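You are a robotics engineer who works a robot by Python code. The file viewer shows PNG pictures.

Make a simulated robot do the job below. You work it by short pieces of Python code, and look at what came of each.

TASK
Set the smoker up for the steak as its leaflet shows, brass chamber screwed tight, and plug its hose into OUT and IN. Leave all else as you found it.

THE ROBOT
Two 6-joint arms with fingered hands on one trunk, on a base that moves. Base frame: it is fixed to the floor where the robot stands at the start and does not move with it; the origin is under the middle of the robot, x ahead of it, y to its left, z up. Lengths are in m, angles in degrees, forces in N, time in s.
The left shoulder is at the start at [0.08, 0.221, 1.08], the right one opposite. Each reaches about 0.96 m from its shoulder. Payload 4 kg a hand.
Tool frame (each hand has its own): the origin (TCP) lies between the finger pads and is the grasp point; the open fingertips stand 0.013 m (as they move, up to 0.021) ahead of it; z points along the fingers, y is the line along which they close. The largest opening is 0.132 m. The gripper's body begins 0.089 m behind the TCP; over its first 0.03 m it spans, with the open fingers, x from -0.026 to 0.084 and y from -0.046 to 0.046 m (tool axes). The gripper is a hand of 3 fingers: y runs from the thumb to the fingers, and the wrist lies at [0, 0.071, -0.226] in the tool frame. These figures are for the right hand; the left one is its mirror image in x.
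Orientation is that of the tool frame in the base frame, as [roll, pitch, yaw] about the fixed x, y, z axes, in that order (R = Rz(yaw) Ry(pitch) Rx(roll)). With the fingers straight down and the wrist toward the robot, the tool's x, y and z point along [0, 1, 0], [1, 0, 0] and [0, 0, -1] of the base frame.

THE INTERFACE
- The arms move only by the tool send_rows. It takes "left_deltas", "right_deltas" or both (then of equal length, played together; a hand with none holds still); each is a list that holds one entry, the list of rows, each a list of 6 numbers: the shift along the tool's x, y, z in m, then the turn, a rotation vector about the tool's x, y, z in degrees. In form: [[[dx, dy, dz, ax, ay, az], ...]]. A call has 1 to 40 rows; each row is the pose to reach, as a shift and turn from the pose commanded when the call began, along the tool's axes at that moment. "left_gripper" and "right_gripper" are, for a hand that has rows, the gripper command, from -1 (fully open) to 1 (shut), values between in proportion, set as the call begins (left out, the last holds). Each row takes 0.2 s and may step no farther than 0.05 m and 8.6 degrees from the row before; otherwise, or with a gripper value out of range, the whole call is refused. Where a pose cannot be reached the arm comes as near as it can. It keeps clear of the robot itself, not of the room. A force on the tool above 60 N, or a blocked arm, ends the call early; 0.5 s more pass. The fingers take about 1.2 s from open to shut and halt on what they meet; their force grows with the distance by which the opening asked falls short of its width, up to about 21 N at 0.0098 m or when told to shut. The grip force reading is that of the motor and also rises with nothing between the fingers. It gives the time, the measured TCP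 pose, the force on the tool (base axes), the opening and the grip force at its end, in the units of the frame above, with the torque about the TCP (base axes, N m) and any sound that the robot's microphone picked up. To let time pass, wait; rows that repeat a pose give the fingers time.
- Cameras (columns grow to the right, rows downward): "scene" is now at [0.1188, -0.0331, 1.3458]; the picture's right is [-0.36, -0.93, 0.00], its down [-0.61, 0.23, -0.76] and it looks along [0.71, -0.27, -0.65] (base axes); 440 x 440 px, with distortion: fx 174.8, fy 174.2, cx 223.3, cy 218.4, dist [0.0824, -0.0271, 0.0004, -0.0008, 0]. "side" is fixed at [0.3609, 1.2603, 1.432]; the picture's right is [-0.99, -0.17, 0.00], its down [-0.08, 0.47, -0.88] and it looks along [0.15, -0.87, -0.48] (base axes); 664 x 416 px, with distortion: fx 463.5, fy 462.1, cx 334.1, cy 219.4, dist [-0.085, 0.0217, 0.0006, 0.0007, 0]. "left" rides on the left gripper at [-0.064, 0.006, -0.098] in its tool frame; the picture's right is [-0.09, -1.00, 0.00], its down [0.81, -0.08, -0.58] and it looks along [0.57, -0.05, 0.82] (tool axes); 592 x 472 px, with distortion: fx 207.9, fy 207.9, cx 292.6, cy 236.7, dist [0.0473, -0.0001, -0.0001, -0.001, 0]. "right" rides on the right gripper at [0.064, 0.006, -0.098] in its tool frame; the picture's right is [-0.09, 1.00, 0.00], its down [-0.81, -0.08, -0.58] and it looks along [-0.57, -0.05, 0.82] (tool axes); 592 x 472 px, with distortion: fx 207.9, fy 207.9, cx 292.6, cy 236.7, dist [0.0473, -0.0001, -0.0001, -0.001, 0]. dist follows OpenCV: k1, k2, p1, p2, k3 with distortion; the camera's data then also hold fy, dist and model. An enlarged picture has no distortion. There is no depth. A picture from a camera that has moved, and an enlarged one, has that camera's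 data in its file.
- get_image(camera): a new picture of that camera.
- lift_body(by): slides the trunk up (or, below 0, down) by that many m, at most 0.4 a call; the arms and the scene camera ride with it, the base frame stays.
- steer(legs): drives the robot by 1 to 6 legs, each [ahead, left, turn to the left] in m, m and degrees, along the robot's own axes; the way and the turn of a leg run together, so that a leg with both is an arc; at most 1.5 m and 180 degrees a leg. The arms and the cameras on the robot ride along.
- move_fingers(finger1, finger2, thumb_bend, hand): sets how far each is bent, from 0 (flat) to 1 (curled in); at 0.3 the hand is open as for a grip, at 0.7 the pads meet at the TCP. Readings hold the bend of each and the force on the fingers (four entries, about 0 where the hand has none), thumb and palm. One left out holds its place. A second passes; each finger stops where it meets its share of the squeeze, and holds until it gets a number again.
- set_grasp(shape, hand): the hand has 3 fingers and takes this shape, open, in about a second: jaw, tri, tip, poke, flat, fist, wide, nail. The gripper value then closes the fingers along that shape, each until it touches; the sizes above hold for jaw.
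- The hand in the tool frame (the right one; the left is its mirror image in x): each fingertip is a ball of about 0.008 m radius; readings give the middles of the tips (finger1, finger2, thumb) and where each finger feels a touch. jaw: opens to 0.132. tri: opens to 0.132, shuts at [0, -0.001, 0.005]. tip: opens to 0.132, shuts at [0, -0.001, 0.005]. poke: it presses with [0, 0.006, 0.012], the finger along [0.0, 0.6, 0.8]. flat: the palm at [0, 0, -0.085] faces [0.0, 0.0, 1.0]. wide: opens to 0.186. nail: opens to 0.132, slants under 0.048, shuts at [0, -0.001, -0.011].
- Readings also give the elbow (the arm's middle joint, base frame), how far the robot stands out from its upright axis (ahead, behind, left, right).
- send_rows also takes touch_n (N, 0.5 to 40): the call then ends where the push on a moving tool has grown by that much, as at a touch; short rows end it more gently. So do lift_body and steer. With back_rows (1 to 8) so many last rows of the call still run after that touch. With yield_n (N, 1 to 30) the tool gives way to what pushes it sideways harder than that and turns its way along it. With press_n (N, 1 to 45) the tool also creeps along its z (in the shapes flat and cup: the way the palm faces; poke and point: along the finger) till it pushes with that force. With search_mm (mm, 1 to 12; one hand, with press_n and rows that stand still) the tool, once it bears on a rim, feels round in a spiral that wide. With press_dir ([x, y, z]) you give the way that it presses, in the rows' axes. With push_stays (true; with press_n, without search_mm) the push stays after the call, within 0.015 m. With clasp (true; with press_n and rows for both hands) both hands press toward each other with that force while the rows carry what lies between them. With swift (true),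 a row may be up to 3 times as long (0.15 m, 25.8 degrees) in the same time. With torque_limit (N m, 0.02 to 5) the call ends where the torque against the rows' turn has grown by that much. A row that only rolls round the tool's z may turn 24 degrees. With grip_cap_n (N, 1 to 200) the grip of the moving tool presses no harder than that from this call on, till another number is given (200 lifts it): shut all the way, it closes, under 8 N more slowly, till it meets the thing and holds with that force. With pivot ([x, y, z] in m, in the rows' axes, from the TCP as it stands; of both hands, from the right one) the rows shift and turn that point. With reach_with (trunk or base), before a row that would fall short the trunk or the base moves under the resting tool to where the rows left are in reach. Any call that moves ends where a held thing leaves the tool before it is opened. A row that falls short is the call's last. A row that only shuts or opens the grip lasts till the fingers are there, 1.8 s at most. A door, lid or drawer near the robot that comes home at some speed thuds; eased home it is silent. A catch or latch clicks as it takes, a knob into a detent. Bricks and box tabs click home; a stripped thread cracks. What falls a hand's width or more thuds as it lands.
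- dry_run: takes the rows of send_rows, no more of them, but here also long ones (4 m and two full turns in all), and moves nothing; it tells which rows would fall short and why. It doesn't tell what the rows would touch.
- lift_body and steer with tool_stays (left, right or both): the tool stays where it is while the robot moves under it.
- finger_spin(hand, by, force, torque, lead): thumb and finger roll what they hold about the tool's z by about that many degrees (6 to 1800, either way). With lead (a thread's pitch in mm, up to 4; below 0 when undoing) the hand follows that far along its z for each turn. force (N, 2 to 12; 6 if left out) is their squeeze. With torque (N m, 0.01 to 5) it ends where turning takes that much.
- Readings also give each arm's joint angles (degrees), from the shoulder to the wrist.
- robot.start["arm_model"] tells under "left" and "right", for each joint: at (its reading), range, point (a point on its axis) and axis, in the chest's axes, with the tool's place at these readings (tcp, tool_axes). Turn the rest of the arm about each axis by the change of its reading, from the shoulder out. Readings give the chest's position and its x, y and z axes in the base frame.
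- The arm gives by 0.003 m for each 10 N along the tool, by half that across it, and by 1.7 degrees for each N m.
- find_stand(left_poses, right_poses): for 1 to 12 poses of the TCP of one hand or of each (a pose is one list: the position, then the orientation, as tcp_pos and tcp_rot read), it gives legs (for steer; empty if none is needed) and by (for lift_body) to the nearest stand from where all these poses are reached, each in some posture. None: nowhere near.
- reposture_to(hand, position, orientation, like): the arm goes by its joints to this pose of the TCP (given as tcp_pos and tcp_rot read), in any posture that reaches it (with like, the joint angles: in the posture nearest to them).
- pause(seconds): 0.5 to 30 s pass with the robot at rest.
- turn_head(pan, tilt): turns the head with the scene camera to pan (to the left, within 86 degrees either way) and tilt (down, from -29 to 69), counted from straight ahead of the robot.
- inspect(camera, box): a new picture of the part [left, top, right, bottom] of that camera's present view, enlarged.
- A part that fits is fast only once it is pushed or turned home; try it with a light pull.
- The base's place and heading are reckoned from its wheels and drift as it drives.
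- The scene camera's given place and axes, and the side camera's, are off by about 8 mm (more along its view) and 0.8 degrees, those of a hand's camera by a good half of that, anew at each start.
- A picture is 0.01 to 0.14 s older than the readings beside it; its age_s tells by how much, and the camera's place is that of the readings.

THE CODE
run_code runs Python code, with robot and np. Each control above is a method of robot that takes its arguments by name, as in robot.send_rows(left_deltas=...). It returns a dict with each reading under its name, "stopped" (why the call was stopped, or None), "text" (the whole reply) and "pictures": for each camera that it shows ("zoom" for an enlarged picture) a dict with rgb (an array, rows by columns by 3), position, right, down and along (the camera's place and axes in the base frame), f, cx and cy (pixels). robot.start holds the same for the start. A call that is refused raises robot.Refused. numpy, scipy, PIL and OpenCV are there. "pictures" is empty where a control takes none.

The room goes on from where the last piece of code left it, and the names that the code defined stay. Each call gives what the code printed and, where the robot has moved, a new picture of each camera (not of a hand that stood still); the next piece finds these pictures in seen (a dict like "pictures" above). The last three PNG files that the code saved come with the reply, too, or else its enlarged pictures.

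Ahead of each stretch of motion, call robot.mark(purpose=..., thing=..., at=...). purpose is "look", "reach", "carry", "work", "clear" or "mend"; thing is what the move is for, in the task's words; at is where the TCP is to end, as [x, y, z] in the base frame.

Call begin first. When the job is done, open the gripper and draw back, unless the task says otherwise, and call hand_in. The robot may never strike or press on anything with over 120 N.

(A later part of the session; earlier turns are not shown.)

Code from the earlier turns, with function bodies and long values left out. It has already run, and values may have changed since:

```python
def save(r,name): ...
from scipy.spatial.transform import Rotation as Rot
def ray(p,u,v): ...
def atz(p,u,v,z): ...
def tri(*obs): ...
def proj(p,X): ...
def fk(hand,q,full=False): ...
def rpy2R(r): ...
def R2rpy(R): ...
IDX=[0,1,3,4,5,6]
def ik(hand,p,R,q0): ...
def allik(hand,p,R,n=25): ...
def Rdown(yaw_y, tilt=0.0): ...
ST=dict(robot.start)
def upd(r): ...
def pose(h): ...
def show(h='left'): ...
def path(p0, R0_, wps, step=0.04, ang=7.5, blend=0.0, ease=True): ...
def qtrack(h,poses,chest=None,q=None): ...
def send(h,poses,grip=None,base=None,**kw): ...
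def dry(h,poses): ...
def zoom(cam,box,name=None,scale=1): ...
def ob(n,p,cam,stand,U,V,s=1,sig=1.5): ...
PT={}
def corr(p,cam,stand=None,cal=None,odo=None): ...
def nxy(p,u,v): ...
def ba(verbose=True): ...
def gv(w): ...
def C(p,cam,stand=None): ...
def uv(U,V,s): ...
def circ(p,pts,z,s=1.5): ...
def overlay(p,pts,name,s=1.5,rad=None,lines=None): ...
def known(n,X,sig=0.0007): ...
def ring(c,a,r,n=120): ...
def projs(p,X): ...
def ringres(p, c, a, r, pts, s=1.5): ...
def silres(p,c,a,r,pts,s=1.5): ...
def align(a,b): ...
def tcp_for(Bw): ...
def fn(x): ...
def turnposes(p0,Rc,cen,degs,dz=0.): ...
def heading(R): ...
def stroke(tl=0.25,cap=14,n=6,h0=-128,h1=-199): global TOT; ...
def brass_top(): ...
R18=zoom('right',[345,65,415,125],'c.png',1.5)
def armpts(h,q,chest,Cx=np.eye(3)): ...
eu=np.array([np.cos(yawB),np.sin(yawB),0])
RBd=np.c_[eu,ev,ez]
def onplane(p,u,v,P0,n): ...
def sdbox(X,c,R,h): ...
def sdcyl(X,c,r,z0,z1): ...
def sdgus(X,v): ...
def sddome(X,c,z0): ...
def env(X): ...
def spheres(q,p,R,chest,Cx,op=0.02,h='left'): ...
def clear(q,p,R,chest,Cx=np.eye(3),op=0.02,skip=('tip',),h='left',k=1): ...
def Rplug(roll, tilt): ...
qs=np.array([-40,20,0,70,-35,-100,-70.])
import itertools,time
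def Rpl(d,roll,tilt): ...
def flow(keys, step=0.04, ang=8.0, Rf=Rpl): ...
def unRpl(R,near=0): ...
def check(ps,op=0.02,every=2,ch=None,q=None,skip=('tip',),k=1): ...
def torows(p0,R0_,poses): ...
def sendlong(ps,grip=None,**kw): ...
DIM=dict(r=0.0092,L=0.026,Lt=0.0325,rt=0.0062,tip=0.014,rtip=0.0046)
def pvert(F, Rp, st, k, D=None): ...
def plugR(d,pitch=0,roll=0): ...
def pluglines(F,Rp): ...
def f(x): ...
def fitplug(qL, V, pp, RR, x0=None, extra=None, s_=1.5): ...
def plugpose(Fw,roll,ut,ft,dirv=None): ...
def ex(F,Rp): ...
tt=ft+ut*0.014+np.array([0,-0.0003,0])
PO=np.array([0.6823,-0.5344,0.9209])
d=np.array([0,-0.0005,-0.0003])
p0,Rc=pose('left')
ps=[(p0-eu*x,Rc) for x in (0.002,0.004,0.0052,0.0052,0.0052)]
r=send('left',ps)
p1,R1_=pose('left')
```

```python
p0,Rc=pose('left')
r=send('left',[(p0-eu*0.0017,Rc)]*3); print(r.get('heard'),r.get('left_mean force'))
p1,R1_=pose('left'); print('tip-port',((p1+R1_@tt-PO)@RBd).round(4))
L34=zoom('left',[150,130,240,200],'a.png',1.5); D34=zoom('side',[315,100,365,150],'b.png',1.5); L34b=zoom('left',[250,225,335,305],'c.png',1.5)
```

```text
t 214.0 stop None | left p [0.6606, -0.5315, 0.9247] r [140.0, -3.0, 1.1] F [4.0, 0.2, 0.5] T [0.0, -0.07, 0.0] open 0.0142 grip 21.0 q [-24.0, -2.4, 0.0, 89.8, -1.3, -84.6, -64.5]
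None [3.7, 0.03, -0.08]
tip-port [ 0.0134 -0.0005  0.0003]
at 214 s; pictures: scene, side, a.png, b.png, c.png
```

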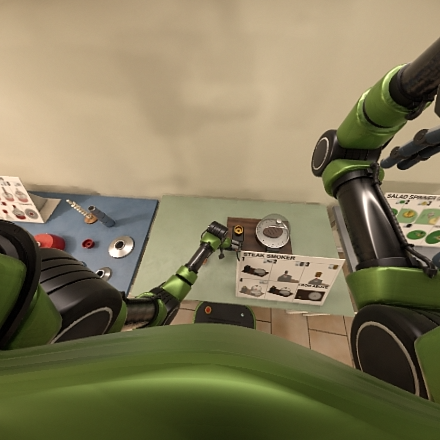

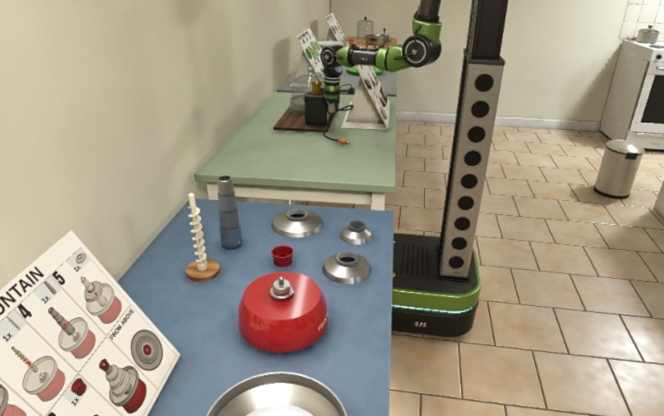

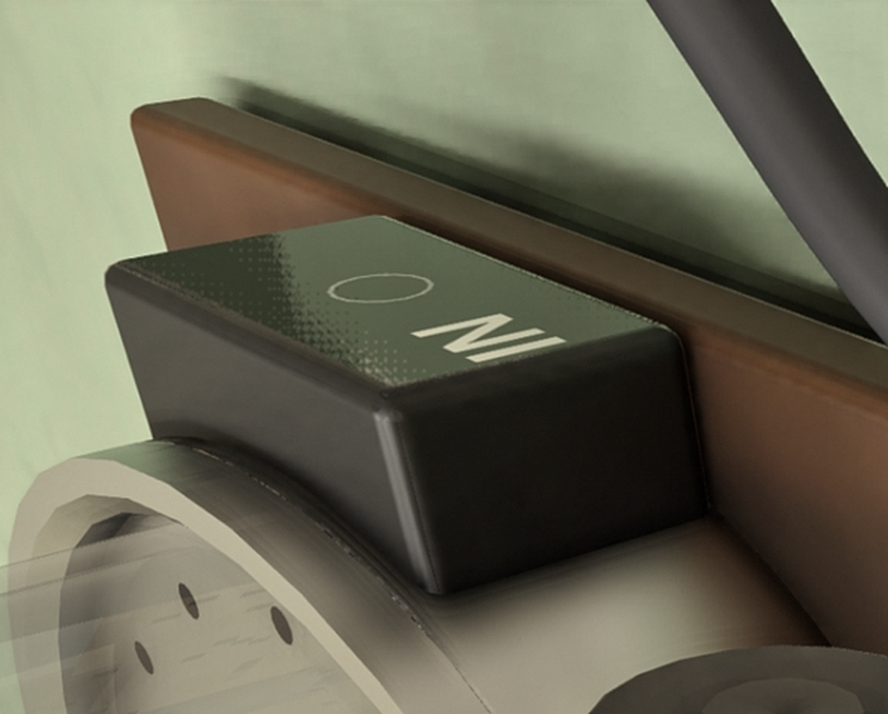

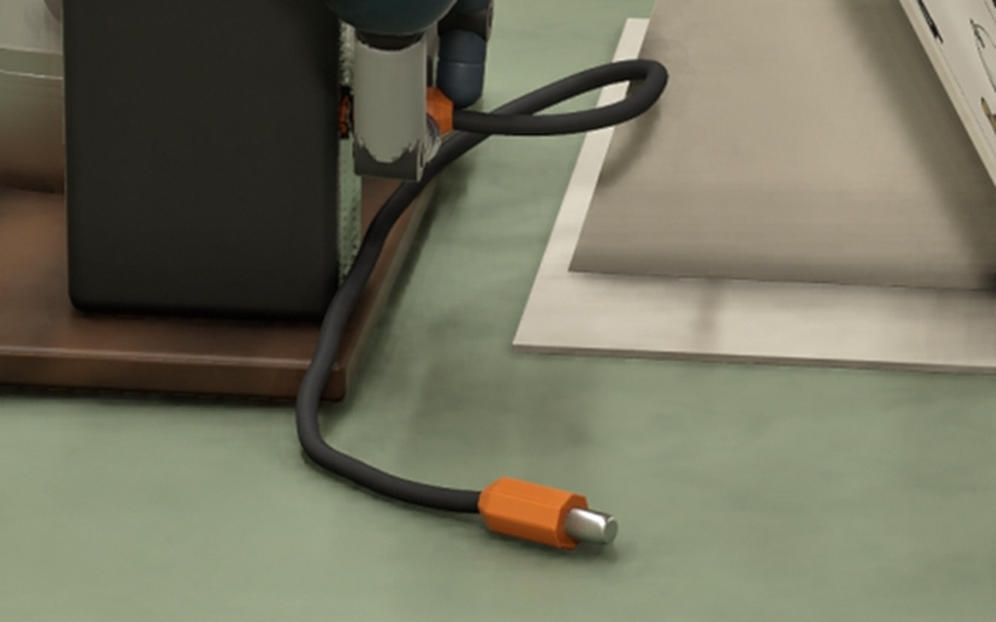

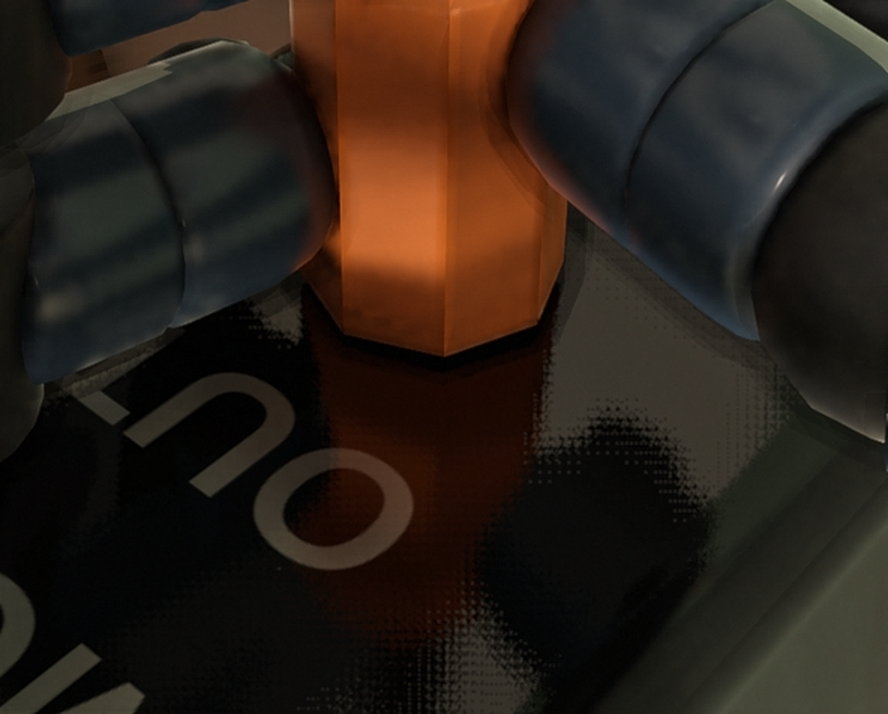

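```python
qL=C(L34,'left'); qD=C(D34,'side',0)
face=(PT['blkL']+PT['blkR'])/2-eu*0.001
print('IN',tri((qL,*uv(380,288,1.5)),(C(R18,'right'),*uv(185,461,1.5))),onplane(qL,*uv(380,288,1.5),face,eu).round(4))
a=atz(qD,*uv(610,528,1.5),0.849); b=atz(qD,*uv(483,499,1.5),0.849); print(a.round(4),b.round(4),np.linalg.norm(a-b),np.degrees(np.arctan2(*(a-b)[[1,0]])))
dA=np.degrees(np.arctan2(*(a-b)[[1,0]])); uA=plugR(dA)[:,0]; FA=(a+b)/2+uA*0.0095; GA=FA-uA*0.0197+[0,0,0.0078]; print(FA,GA)
p0,Rc=pose('left'); a0=unRpl(Rc,2); pb=p0+eu*0.001
ps=[(pb,Rc)]*2+flow([[*pb,*a0],[*(pb-Rc[:,2]*0.03-eu*0.004),*a0],[0.635,-0.44,0.975,25,42,0],[0.625,-0.37,0.955,85,34,4],[GA[0],GA[1]-0.003,0.915,dA-12,10,6],[GA[0],GA[1],0.889,dA,4,6]],ang=8.2,step=0.035)
print(len(ps)); q=check(ps,op=0.04,every=3); check([(GA,Rpl(dA,4,6))],q=q); rr=dry('left',ps+[(GA,Rpl(dA,4,6))])
```

```text
IN (array([ 0.684 , -0.7348,  0.8769]), [0.0007, 0.0007]) [ 0.6848 -0.739   0.8749]
[ 0.5714 -0.3576  0.849 ] [ 0.613  -0.3763  0.849 ] 0.04564198496190789 155.8778743928549
[ 0.58353453 -0.3630446   0.849     ] [ 0.60151426 -0.37109565  0.8568    ]
24
0 [ 0.662 -0.531  0.925] [-24  -2  89  -1 -84 -64] 0.0 [(-0.002, 'smoker', 'finger')]
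3 [ 0.651 -0.495  0.958] [-19  -7  99  -1 -90 -67] 0.0 [(0.01, 'smoker', 'finger')]
6 [ 0.634 -0.436  0.975] [-11 -16 110   2 -93 -51] 0.0 [(0.052, 'smoker', 'finger')]
9 [ 0.63  -0.396  0.969] [ -9 -20 113   1 -94 -29] 0.0 [(0.083, 'smoker', 'finger')]
12 [ 0.627 -0.372  0.959] [-11 -21 113   3 -96  -3] 0.0 [(0.088, 'table', 'finger')]
15 [ 0.619 -0.371  0.948] [-15 -18 110   8 -99  25] 0.0 [(0.081, 'table', 'finger')]
18 [ 0.607 -0.373  0.934] [ -14  -16  106   18 -101   47] 0.0 [(0.074, 'table', 'finger')]
21 [ 0.602 -0.374  0.913] [ -8 -14 101  30 -96  62] 0.0 [(0.061, 'table', 'finger')]
23 [ 0.602 -0.371  0.889] [ -4 -13  96  35 -91  66] 0.0 [(0.04, 'table', 'finger')]
worst (-0.002, 'smoker', 'finger')
0 [ 0.602 -0.371  0.857] [ -4 -12  89  36 -87  62] 0.0 [(0.009, 'table', 'finger')]
worst (0.009, 'table', 'finger')
every row is in reach
left fingertips at the last pose, as now bent (base frame): [[0.616, -0.365, 0.855], [0.595, -0.353, 0.854], [0.595, -0.381, 0.855]]
at 214 s; pictures: scene, side
```

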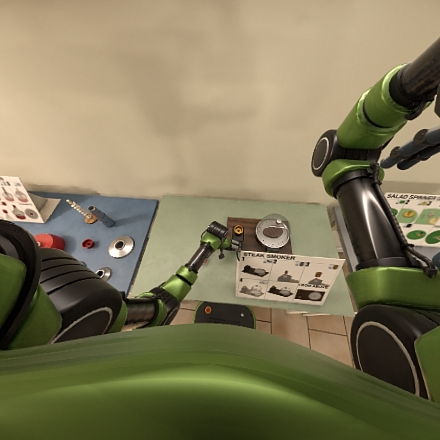

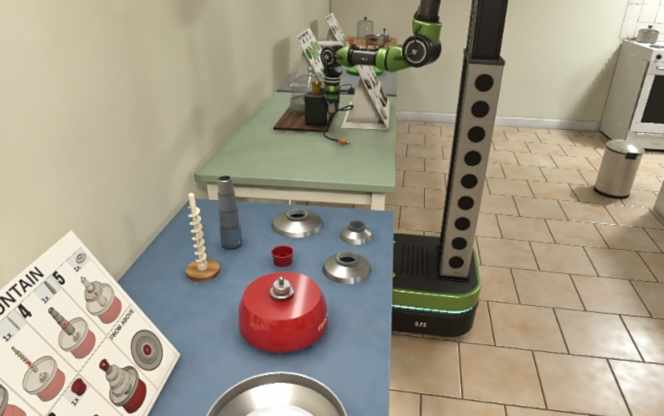

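```python
robot.mark(purpose='clear',thing='hose plug in OUT',at=[float(x) for x in ps[3][0]])
r=send('left',ps[:4],grip=gv(0.04))
if not r['stopped']:
    robot.mark(purpose='reach',thing='hose plug for IN',at=[float(x) for x in GA])
    r=send('left',ps[4:],base=ps[3]); print(ST['left_fingertips'])
L35=zoom('left',[220,130,380,290],'a.png',1.5); D35=zoom('side',[315,95,365,150],'b.png',1.5); S35=zoom('scene',[185,215,265,295],'c.png',2)
```

```text
t 215.4 stop None | left p [0.6471, -0.4943, 0.9567] r [139.9, -2.3, 2.9] F [0.7, 1.1, 1.1] T [0.01, 0.02, -0.01] open 0.041 grip 0.0 q [-19.3, -6.8, 0.0, 99.5, -0.9, -90.5, -67.5]
t 219.9 stop None | left p [0.5993, -0.372, 0.8899] r [176.1, 5.7, 154.9] F [-0.1, 0.5, 1.1] T [0.01, 0.01, 0.0] open 0.041 grip 0.0 q [-3.8, -12.9, 0.0, 95.8, 35.4, -91.9, 65.6]
[[-0.0119, 0.0281, 0.0052], [0.0112, 0.0291, 0.0048], [-0.0001, -0.0294, 0.004]]
at 220 s; pictures: scene, left, side, a.png, b.png, c.png
```

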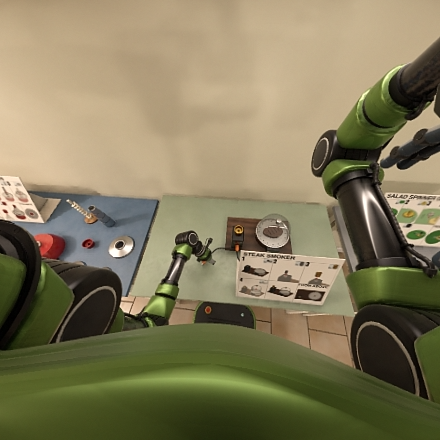

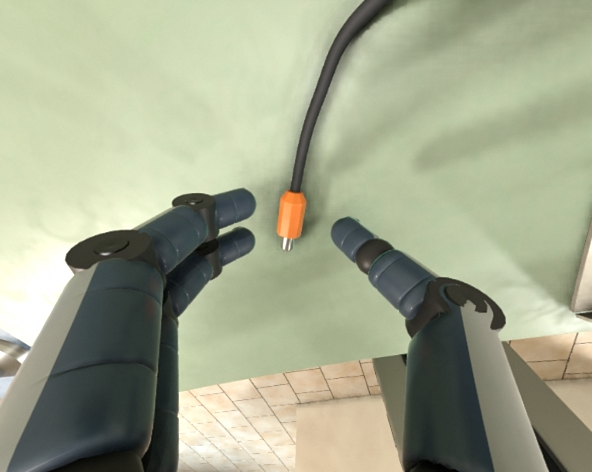

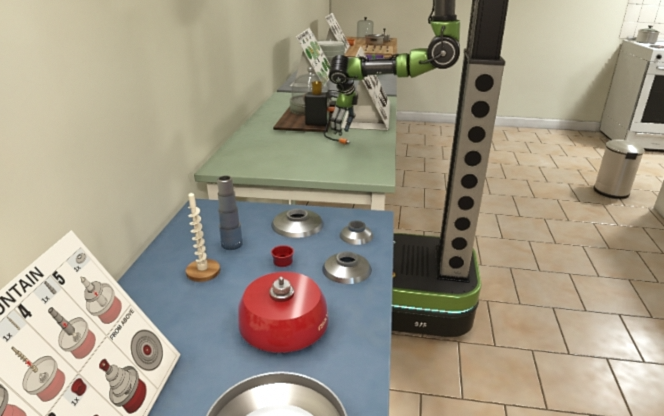

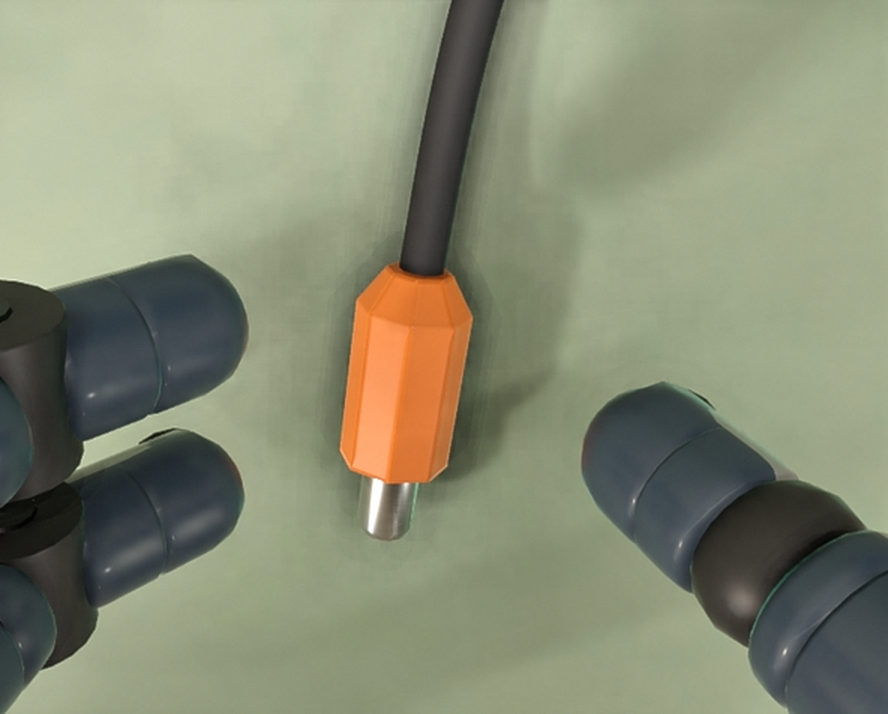

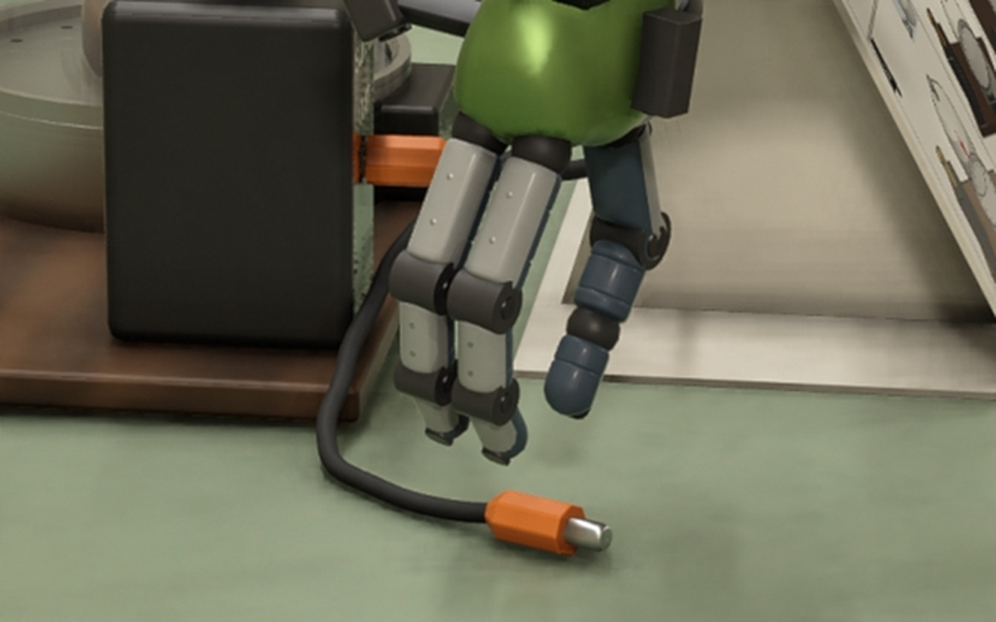

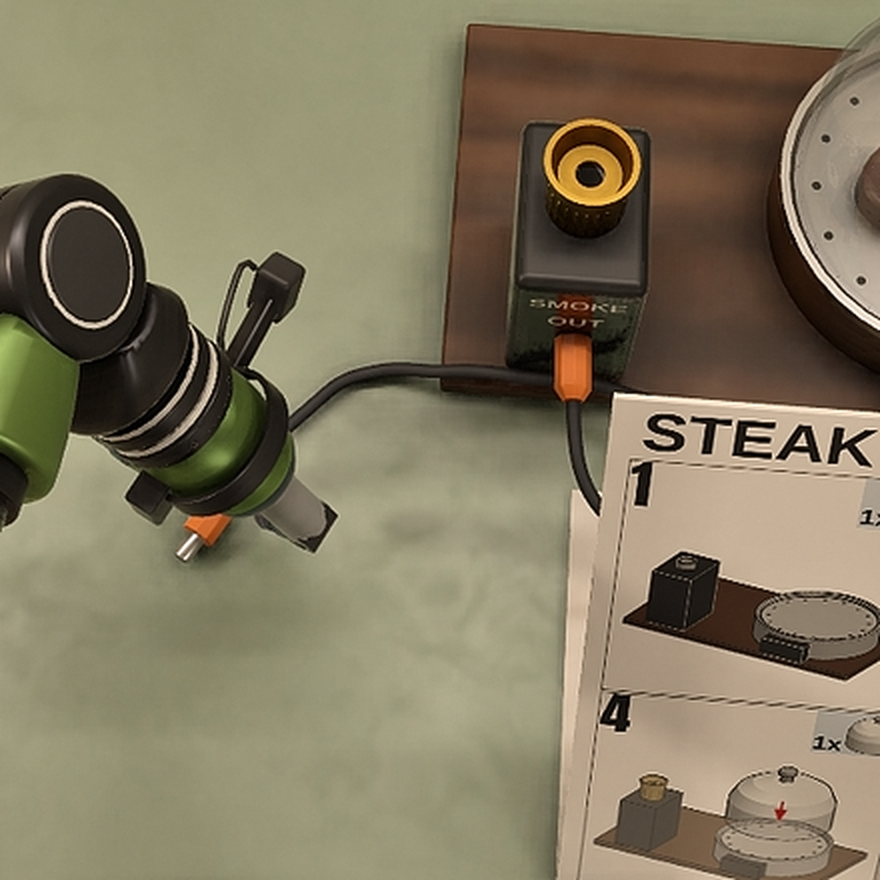

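```python
pp,RR=pose('left'); qL=C(L35,'left'); qD=C(D35,'side',0)
V35={('f',-1):(389,482),('f',1):(431,481),('f',-2):(352,470),('f',2):(447,467),('f',-3):(341,452),('r',-1):(408,324),('r',1):(453,327),('r',-2):(369,317),('r',2):(473,318),('r',-3):(357,306),('t',-1):(414,278),('t',1):(441,280)}
def ex(F,Rp): return np.r_[projs(qD,[F+Rp[:,0]*0.014])[0]-uv(605,537,1.5),projs(qD,[F-Rp[:,0]*DIM['Lt']])[0]-uv(489,510,1.5)]*0.7
xA,FA,RpA=fitplug(qL,V35,pp,RR,x0=[0.015,0,0.04,15,0,0],extra=ex); eA=Rot.from_matrix(RpA).as_euler('xyz',degrees=True); print(FA.round(4),eA.round(1),ex(FA,RpA).round(1))
tips=[pp+RR@np.array(t) for t in ST['left_fingertips']]
overlay(qL,tips,'a.png',1.5,0.008,lines=pluglines(FA,RpA)); overlay(qD,tips,'b.png',1.5,0.008,lines=pluglines(FA,RpA))
```

```text
plug in tool [0.0256 0.0002 0.0381] [-17.5  -6.2  -1.4] res 3.3
[ 0.5808 -0.3602  0.8495] [-21.5  -0.6 153.9] [1.3 0.8 1.1 0.8]
at 220 s; pictures: a.png, b.png
```

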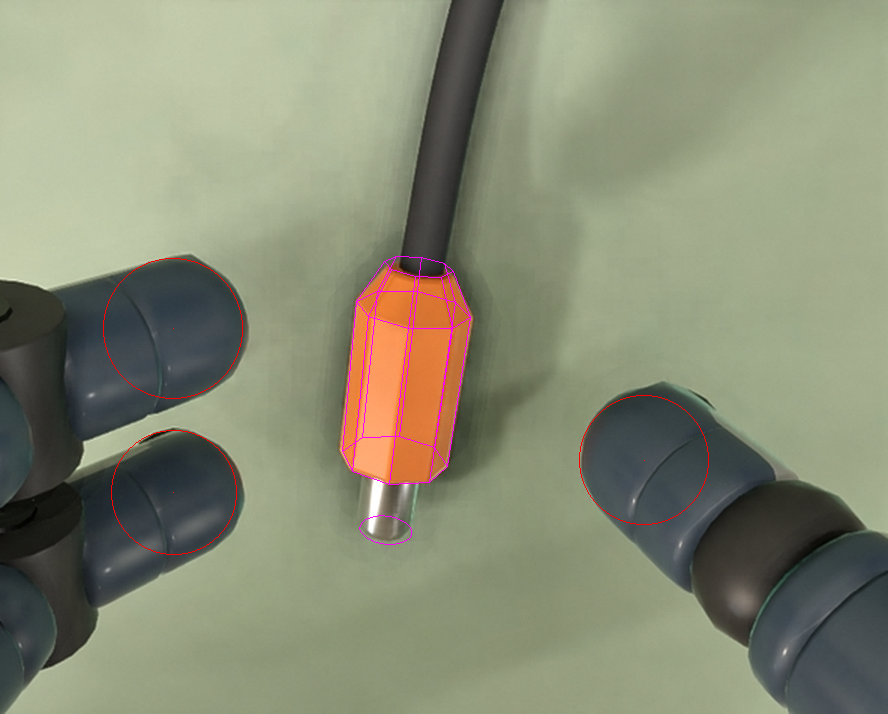

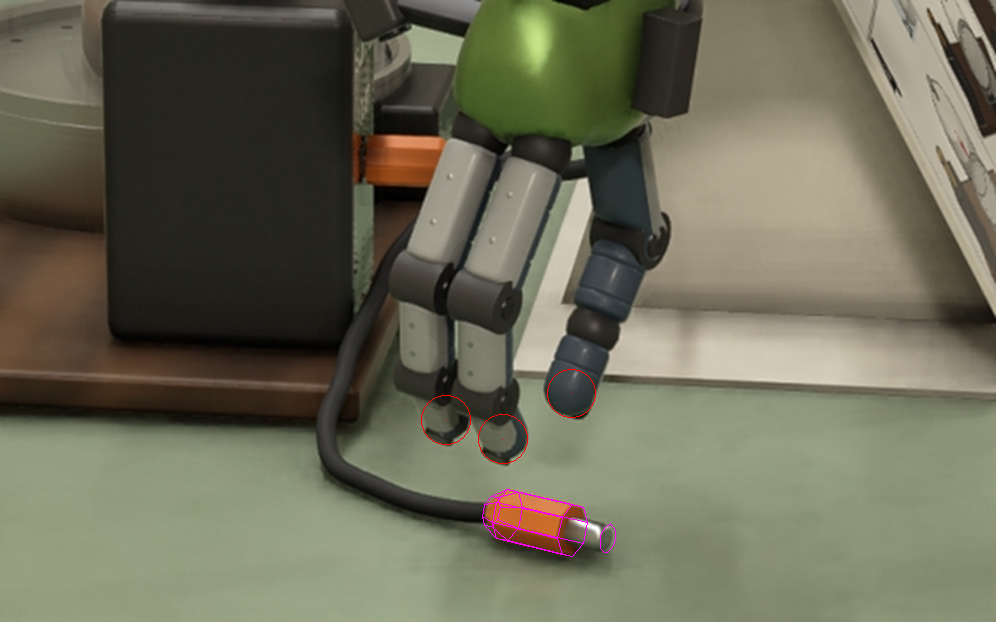

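```python
dA=153.9; uA=plugR(dA)[:,0]; GA=np.array([0.5808,-0.3602,0.8493])-uA*0.0197+[0,0,0.0075]; RgA=Rpl(dA,3,6.5)
p0,Rc=pose('left')
ps=path(p0,Rc,[(GA+[0,0,0.012],RgA)],step=0.011,ease=False)+[(GA+[0,0,zz],RgA) for zz in (0.005,0.001,0.0)]
r=send('left',ps,grip=gv(0.032))
p0,Rc=pose('left'); print('err',(GA-p0).round(4), 'along',(GA-p0)@uA, ST['left_finger forces'])
L36=zoom('left',[220,150,380,310]); D36=zoom('side',[325,122,361,152]); tips=[p0+Rc@np.array(t) for t in ST['left_fingertips']]; print(np.round(tips,4))
overlay(C(L36,'left'),tips,'a.png',1.5,0.008,lines=pluglines(FA,RpA)); overlay(C(D36,'side',0),tips,'b.png',1.5,0.008,lines=pluglines(FA,RpA))
```

```text
t 221.1 stop None | left p [0.5998, -0.3668, 0.8566] r [176.8, 6.6, 154.1] F [-0.3, 0.2, 0.0] T [0.01, 0.01, 0.0] open 0.0307 grip 0.0 q [-2.3, -11.8, 0.0, 88.7, 35.8, -88.0, 59.6]
err [-0.0013 -0.0021  0.0002] along 0.0002661224605007735 [0.0, 0.1, 0.0, 0.0, 0.5, 0.0]
[[ 0.6223 -0.3507  0.8536]
 [ 0.6    -0.3399  0.8505]
 [ 0.5897 -0.3894  0.8512]]
at 221 s; pictures: scene, left, side, a.png, b.png
```

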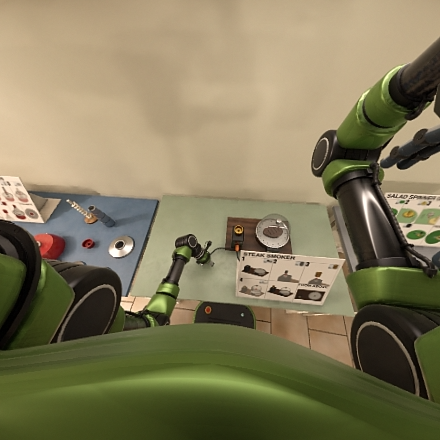

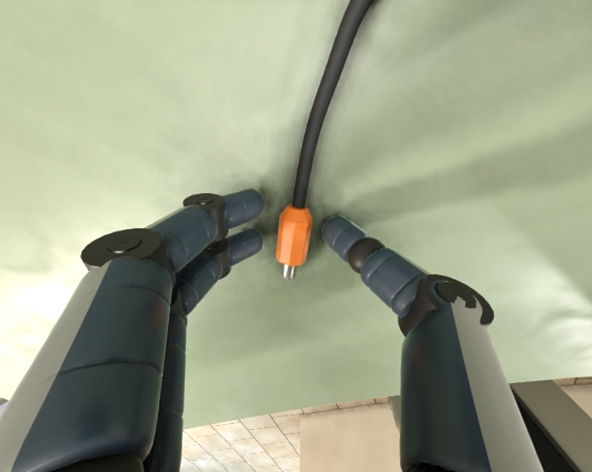

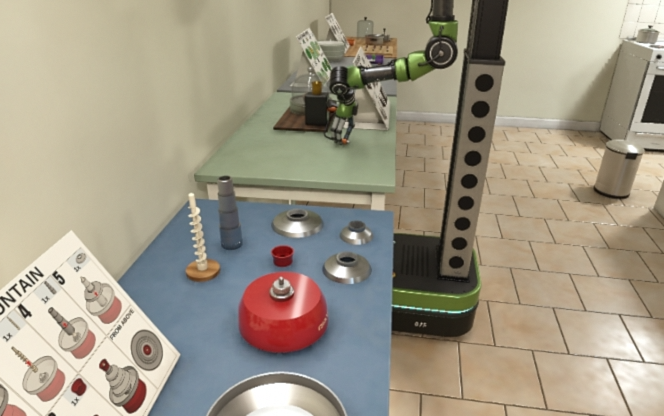

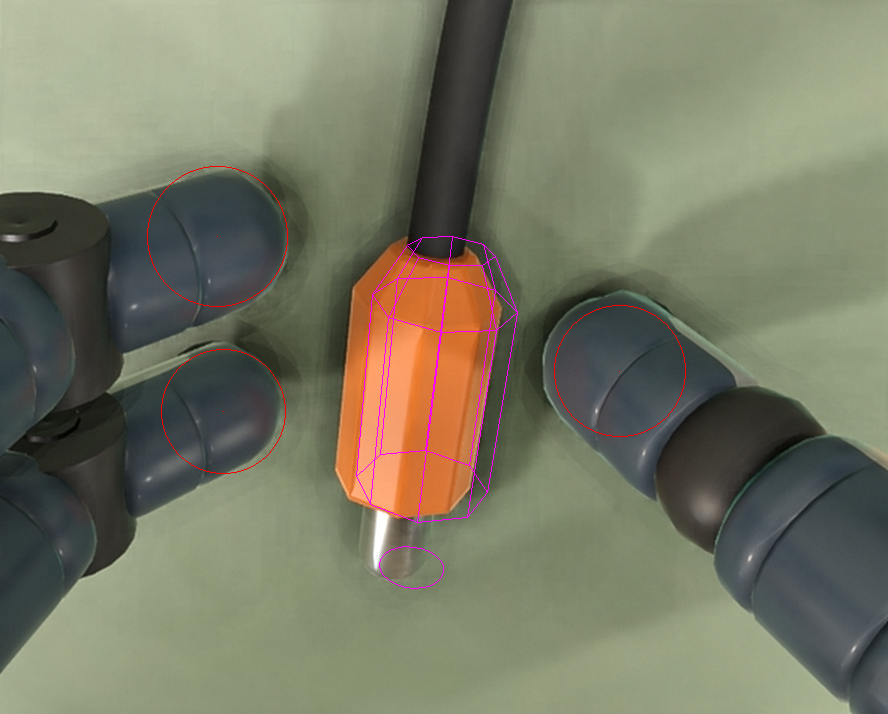

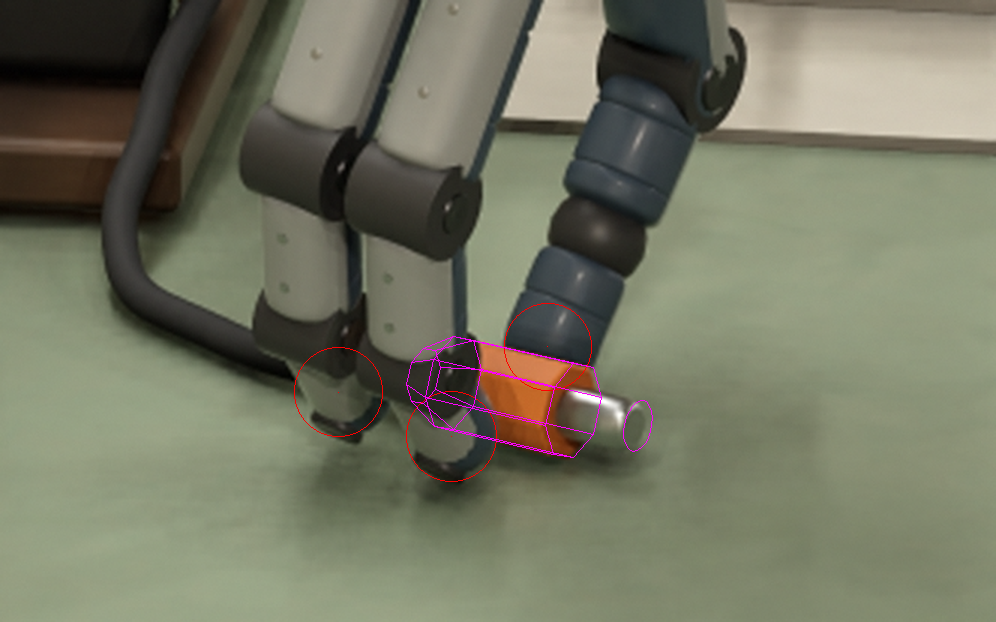

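```python
p0,Rc=pose('left')
r=send('left',[(p0,Rc)]*6,grip=1.0,grip_cap_n=19); print(ST['left_fingertips'],ST.get('left_touch'),ST['left_finger forces'],ST.get('left_mean force'))
L37=zoom('left',[220,170,380,330],'a.png',1.5); D37=zoom('side',[325,122,361,152],'b.png',1.5)
```

```text
t 223.5 stop None | left p [0.5999, -0.3673, 0.8564] r [176.8, 6.6, 154.1] F [0.0, -0.8, 0.5] T [0.01, -0.01, 0.01] open 0.0118 grip 17.0 q [-2.4, -11.7, 0.0, 88.6, 35.8, -87.9, 59.6]
[[-0.0128, 0.0109, 0.0051], [0.0122, 0.0132, 0.0048], [-0.0001, -0.0151, 0.0028]] [[-0.0094, 0.0053, 0.0062], [0.0105, 0.0079, 0.0056], [-0.0003, -0.0108, 0.0053]] [5.9, 8.4, 0.1, 0.0, 14.0, 0.1] [-0.04, 0.06, 0.37]
at 224 s; pictures: scene, left, side, a.png, b.png
```

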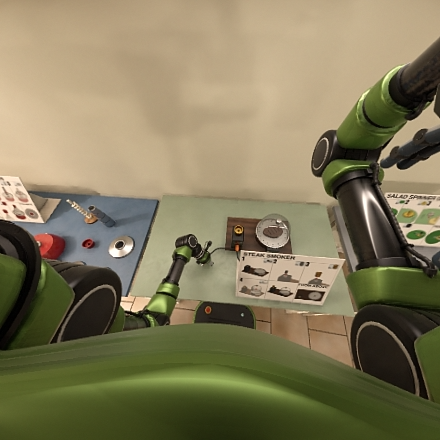

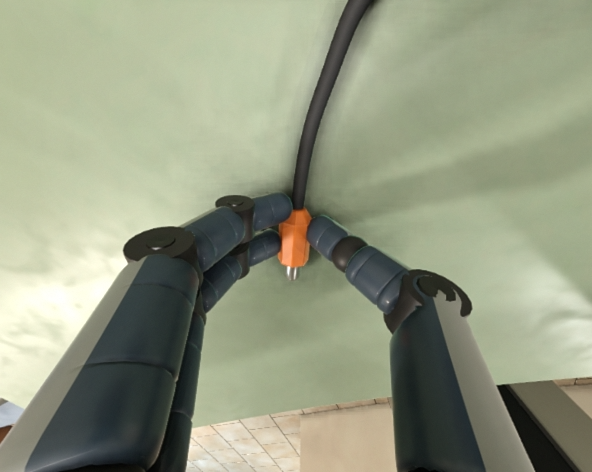

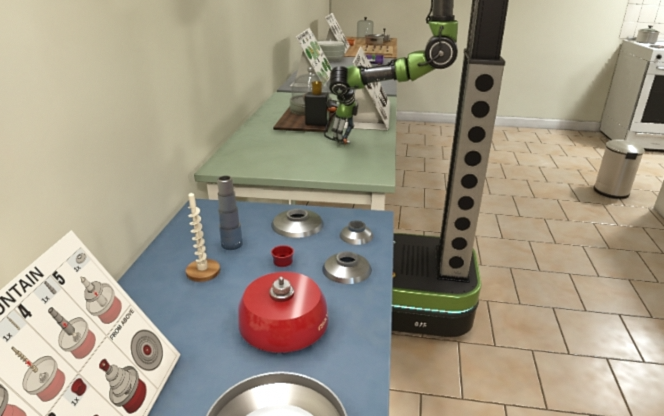

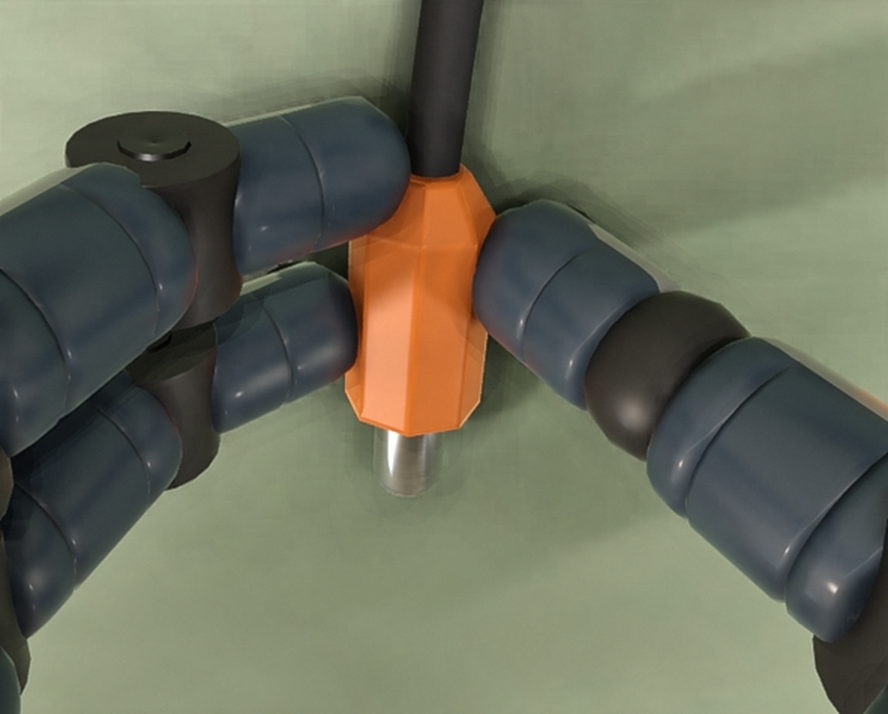

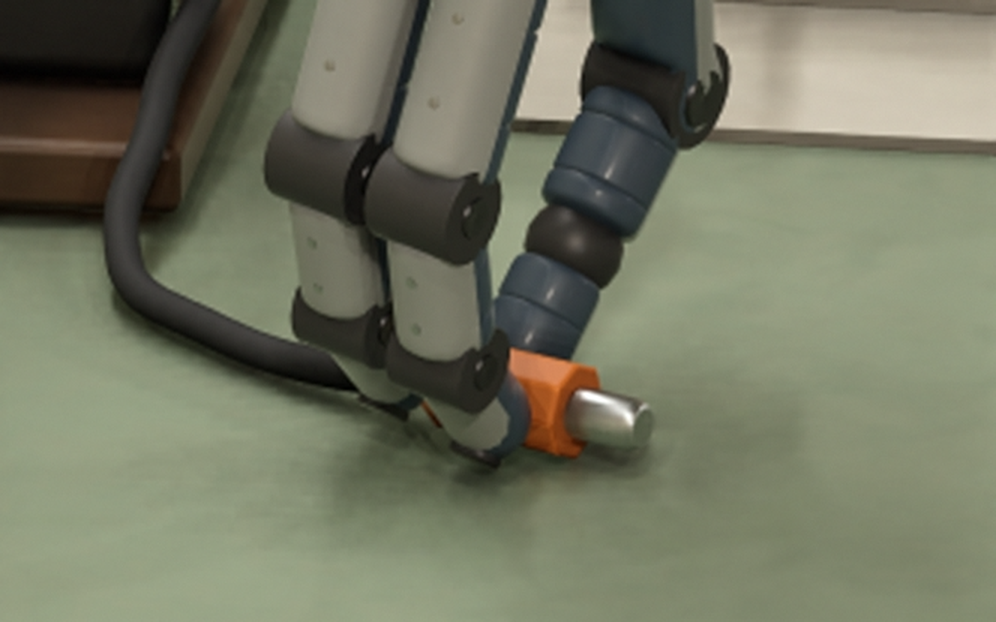

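```python
pp,RR=pose('left'); qL=C(L37,'left'); qD=C(D37,'side',0)
V37={('f',-1):(407,437),('f',1):(458,429),('f',-2):(360,421),('f',2):(481,401),('f',-3):(345,390),('r',-1):(418,246),('r',1):(474,243),('r',-2):(366,233),('t',-1):(425,185),('t',1):(459,183)}
def ex(F,Rp): return np.r_[projs(qD,[F+Rp[:,0]*0.014])[0]-uv(644,424,1.5)]*0.5
xA,FA,RpA=fitplug(qL,V37,pp,RR,x0=[0.021,0,0.006,-17,-6,0],extra=ex); print(FA.round(4),Rot.from_matrix(RpA).as_euler('xyz',degrees=True).round(1),ex(FA,RpA).round(1))
ftA=RR.T@(FA-pp); utA=RR.T@RpA[:,0]; print(ftA.round(4),utA.round(3))
P_IN=np.array([0.6845,-0.7347,0.8768])
_sph=spheres
def spheres(q,p,R,chest,Cx,op=0.02,h='left'):
    S=_sph(q,p,R,chest,Cx,op,h); S.append(('clamp',p+R@np.array([0.036,-0.005,-0.128]),0.013)); return S
out=[]; t0=time.time()
for cx,cy in itertools.product((0.237,0.27,0.30,0.33),(-0.45,-0.48,-0.51,-0.54)):
  for cz in (1.545,1.575):
    ch=np.array([cx,cy,cz])
    for roll in (10,17,24,31):
        res=[]; q=qs; ok=True; qq=[]
        for du in (-0.018,0.001):
            p,R=plugpose(P_IN+eu*du,roll,utA,ftA); q,e=ik('left',p-ch,R,q); qq.append(q[IDX].round(0).astype(int).tolist())
            if e>0.004 or q[3]<22: ok=False; break
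            res+=[c for c in clear(q,p,R,ch,op=0.014,k=4) if c[1] not in ('block','table','plate')][:1]
        if ok: out.append((res[0][0],tuple(ch),roll,res,qq))
out.sort(key=lambda o:-o[0])
for o in out[:16]: print(np.array(o[1]),*o[2:])
print('same stand'); 
for o in out:
    if o[1][0]==0.237 and o[1][1]==-0.51: print(np.array(o[1]),*o[2:])
```

```text
plug in tool [ 0.021  -0.0014  0.0048] [-17.8  -6.    2.2] res 2.4
[ 0.5811 -0.3595  0.8492] [-20.7   0.8 156.6] [-2.1  2. ]
[ 0.021  -0.0014  0.0048] [ 0.994 -0.038 -0.104]
[ 0.33  -0.45   1.545] 17 [(0.008, 'leaf', 'wrist'), (0.005, 'dome', 'clamp')] [[-63, 38, 31, -6, -92, -28], [-61, 42, 23, -7, -88, -29]]
[ 0.33  -0.45   1.575] 24 [(0.008, 'leaf', 'wrist'), (0.008, 'dome', 'clamp')] [[-62, 34, 32, -4, -83, -30], [-60, 38, 25, -5, -79, -31]]
[ 0.33  -0.48   1.575] 17 [(0.008, 'leaf', 'wrist'), (0.005, 'dome', 'clamp')] [[-62, 34, 33, -7, -90, -29], [-60, 38, 26, -8, -86, -31]]
[ 0.33  -0.51   1.575] 10 [(0.007, 'leaf', 'wrist'), (0.003, 'dome', 'clamp')] [[-61, 35, 32, -10, -95, -29], [-60, 39, 24, -11, -91, -30]]
[ 0.3   -0.48   1.575] 24 [(0.006, 'leaf', 'fore'), (0.008, 'dome', 'clamp')] [[-57, 31, 39, -5, -85, -34], [-56, 34, 33, -6, -82, -35]]
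[ 0.3   -0.51   1.575] 17 [(0.006, 'leaf', 'fore'), (0.005, 'dome', 'clamp')] [[-57, 31, 39, -9, -92, -34], [-55, 34, 34, -9, -89, -35]]
[ 0.33  -0.51   1.575] 17 [(0.006, 'leaf', 'fore'), (0.005, 'dome', 'clamp')] [[-60, 26, 46, -8, -95, -32], [-58, 29, 42, -8, -93, -33]]
[ 0.3   -0.45   1.545] 24 [(0.005, 'leaf', 'fore'), (0.008, 'dome', 'clamp')] [[-59, 34, 38, -5, -88, -33], [-57, 38, 32, -5, -85, -34]]
[ 0.3   -0.48   1.545] 17 [(0.005, 'leaf', 'fore'), (0.005, 'dome', 'clamp')] [[-59, 34, 39, -8, -95, -33], [-57, 37, 33, -9, -92, -34]]
[ 0.3   -0.54   1.575] 10 [(0.005, 'leaf', 'fore'), (0.003, 'dome', 'clamp')] [[-57, 31, 38, -12, -97, -34], [-55, 34, 32, -13, -94, -35]]
[ 0.33  -0.48   1.545] 17 [(0.005, 'leaf', 'fore'), (0.005, 'dome', 'clamp')] [[-62, 30, 46, -7, -98, -30], [-60, 32, 42, -8, -96, -32]]
[ 0.33  -0.48   1.575] 24 [(0.005, 'leaf', 'fore'), (0.008, 'dome', 'clamp')] [[-60, 27, 46, -4, -88, -32], [-58, 29, 42, -5, -87, -33]]
[ 0.33  -0.54   1.575] 10 [(0.005, 'leaf', 'fore'), (0.003, 'dome', 'clamp')] [[-60, 27, 46, -11, -101, -32], [-58, 29, 42, -12, -99, -33]]
[ 0.3   -0.45   1.575] 31 [(0.004, 'leaf', 'fore'), (0.013, 'dome', 'finger')] [[-58, 32, 36, -2, -77, -35], [-56, 35, 30, -2, -74, -36]]
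[ 0.3   -0.51   1.545] 10 [(0.004, 'leaf', 'fore'), (0.003, 'dome', 'clamp')] [[-59, 34, 38, -11, -100, -33], [-57, 38, 32, -12, -97, -34]]
[ 0.33  -0.45   1.545] 24 [(0.004, 'leaf', 'fore'), (0.008, 'dome', 'clamp')] [[-62, 30, 45, -4, -91, -30], [-60, 32, 41, -4, -90, -32]]
same stand
[ 0.237 -0.51   1.545] 24 [(-0.003, 'leaf', 'fore'), (0.008, 'dome', 'clamp')] [[-50, 31, 44, -7, -90, -42], [-49, 34, 38, -8, -87, -43]]
[ 0.237 -0.51   1.575] 31 [(-0.004, 'leaf', 'fore'), (0.013, 'dome', 'finger')] [[-48, 29, 41, -3, -79, -44], [-47, 33, 35, -4, -76, -45]]
[ 0.237 -0.51   1.545] 31 [(-0.01, 'leaf', 'fore'), (0.003, 'leaf', 'fore')] [[-48, 26, 52, -3, -86, -44], [-47, 29, 47, -4, -85, -46]]
at 224 s; pictures: none, as the robot has not moved
```

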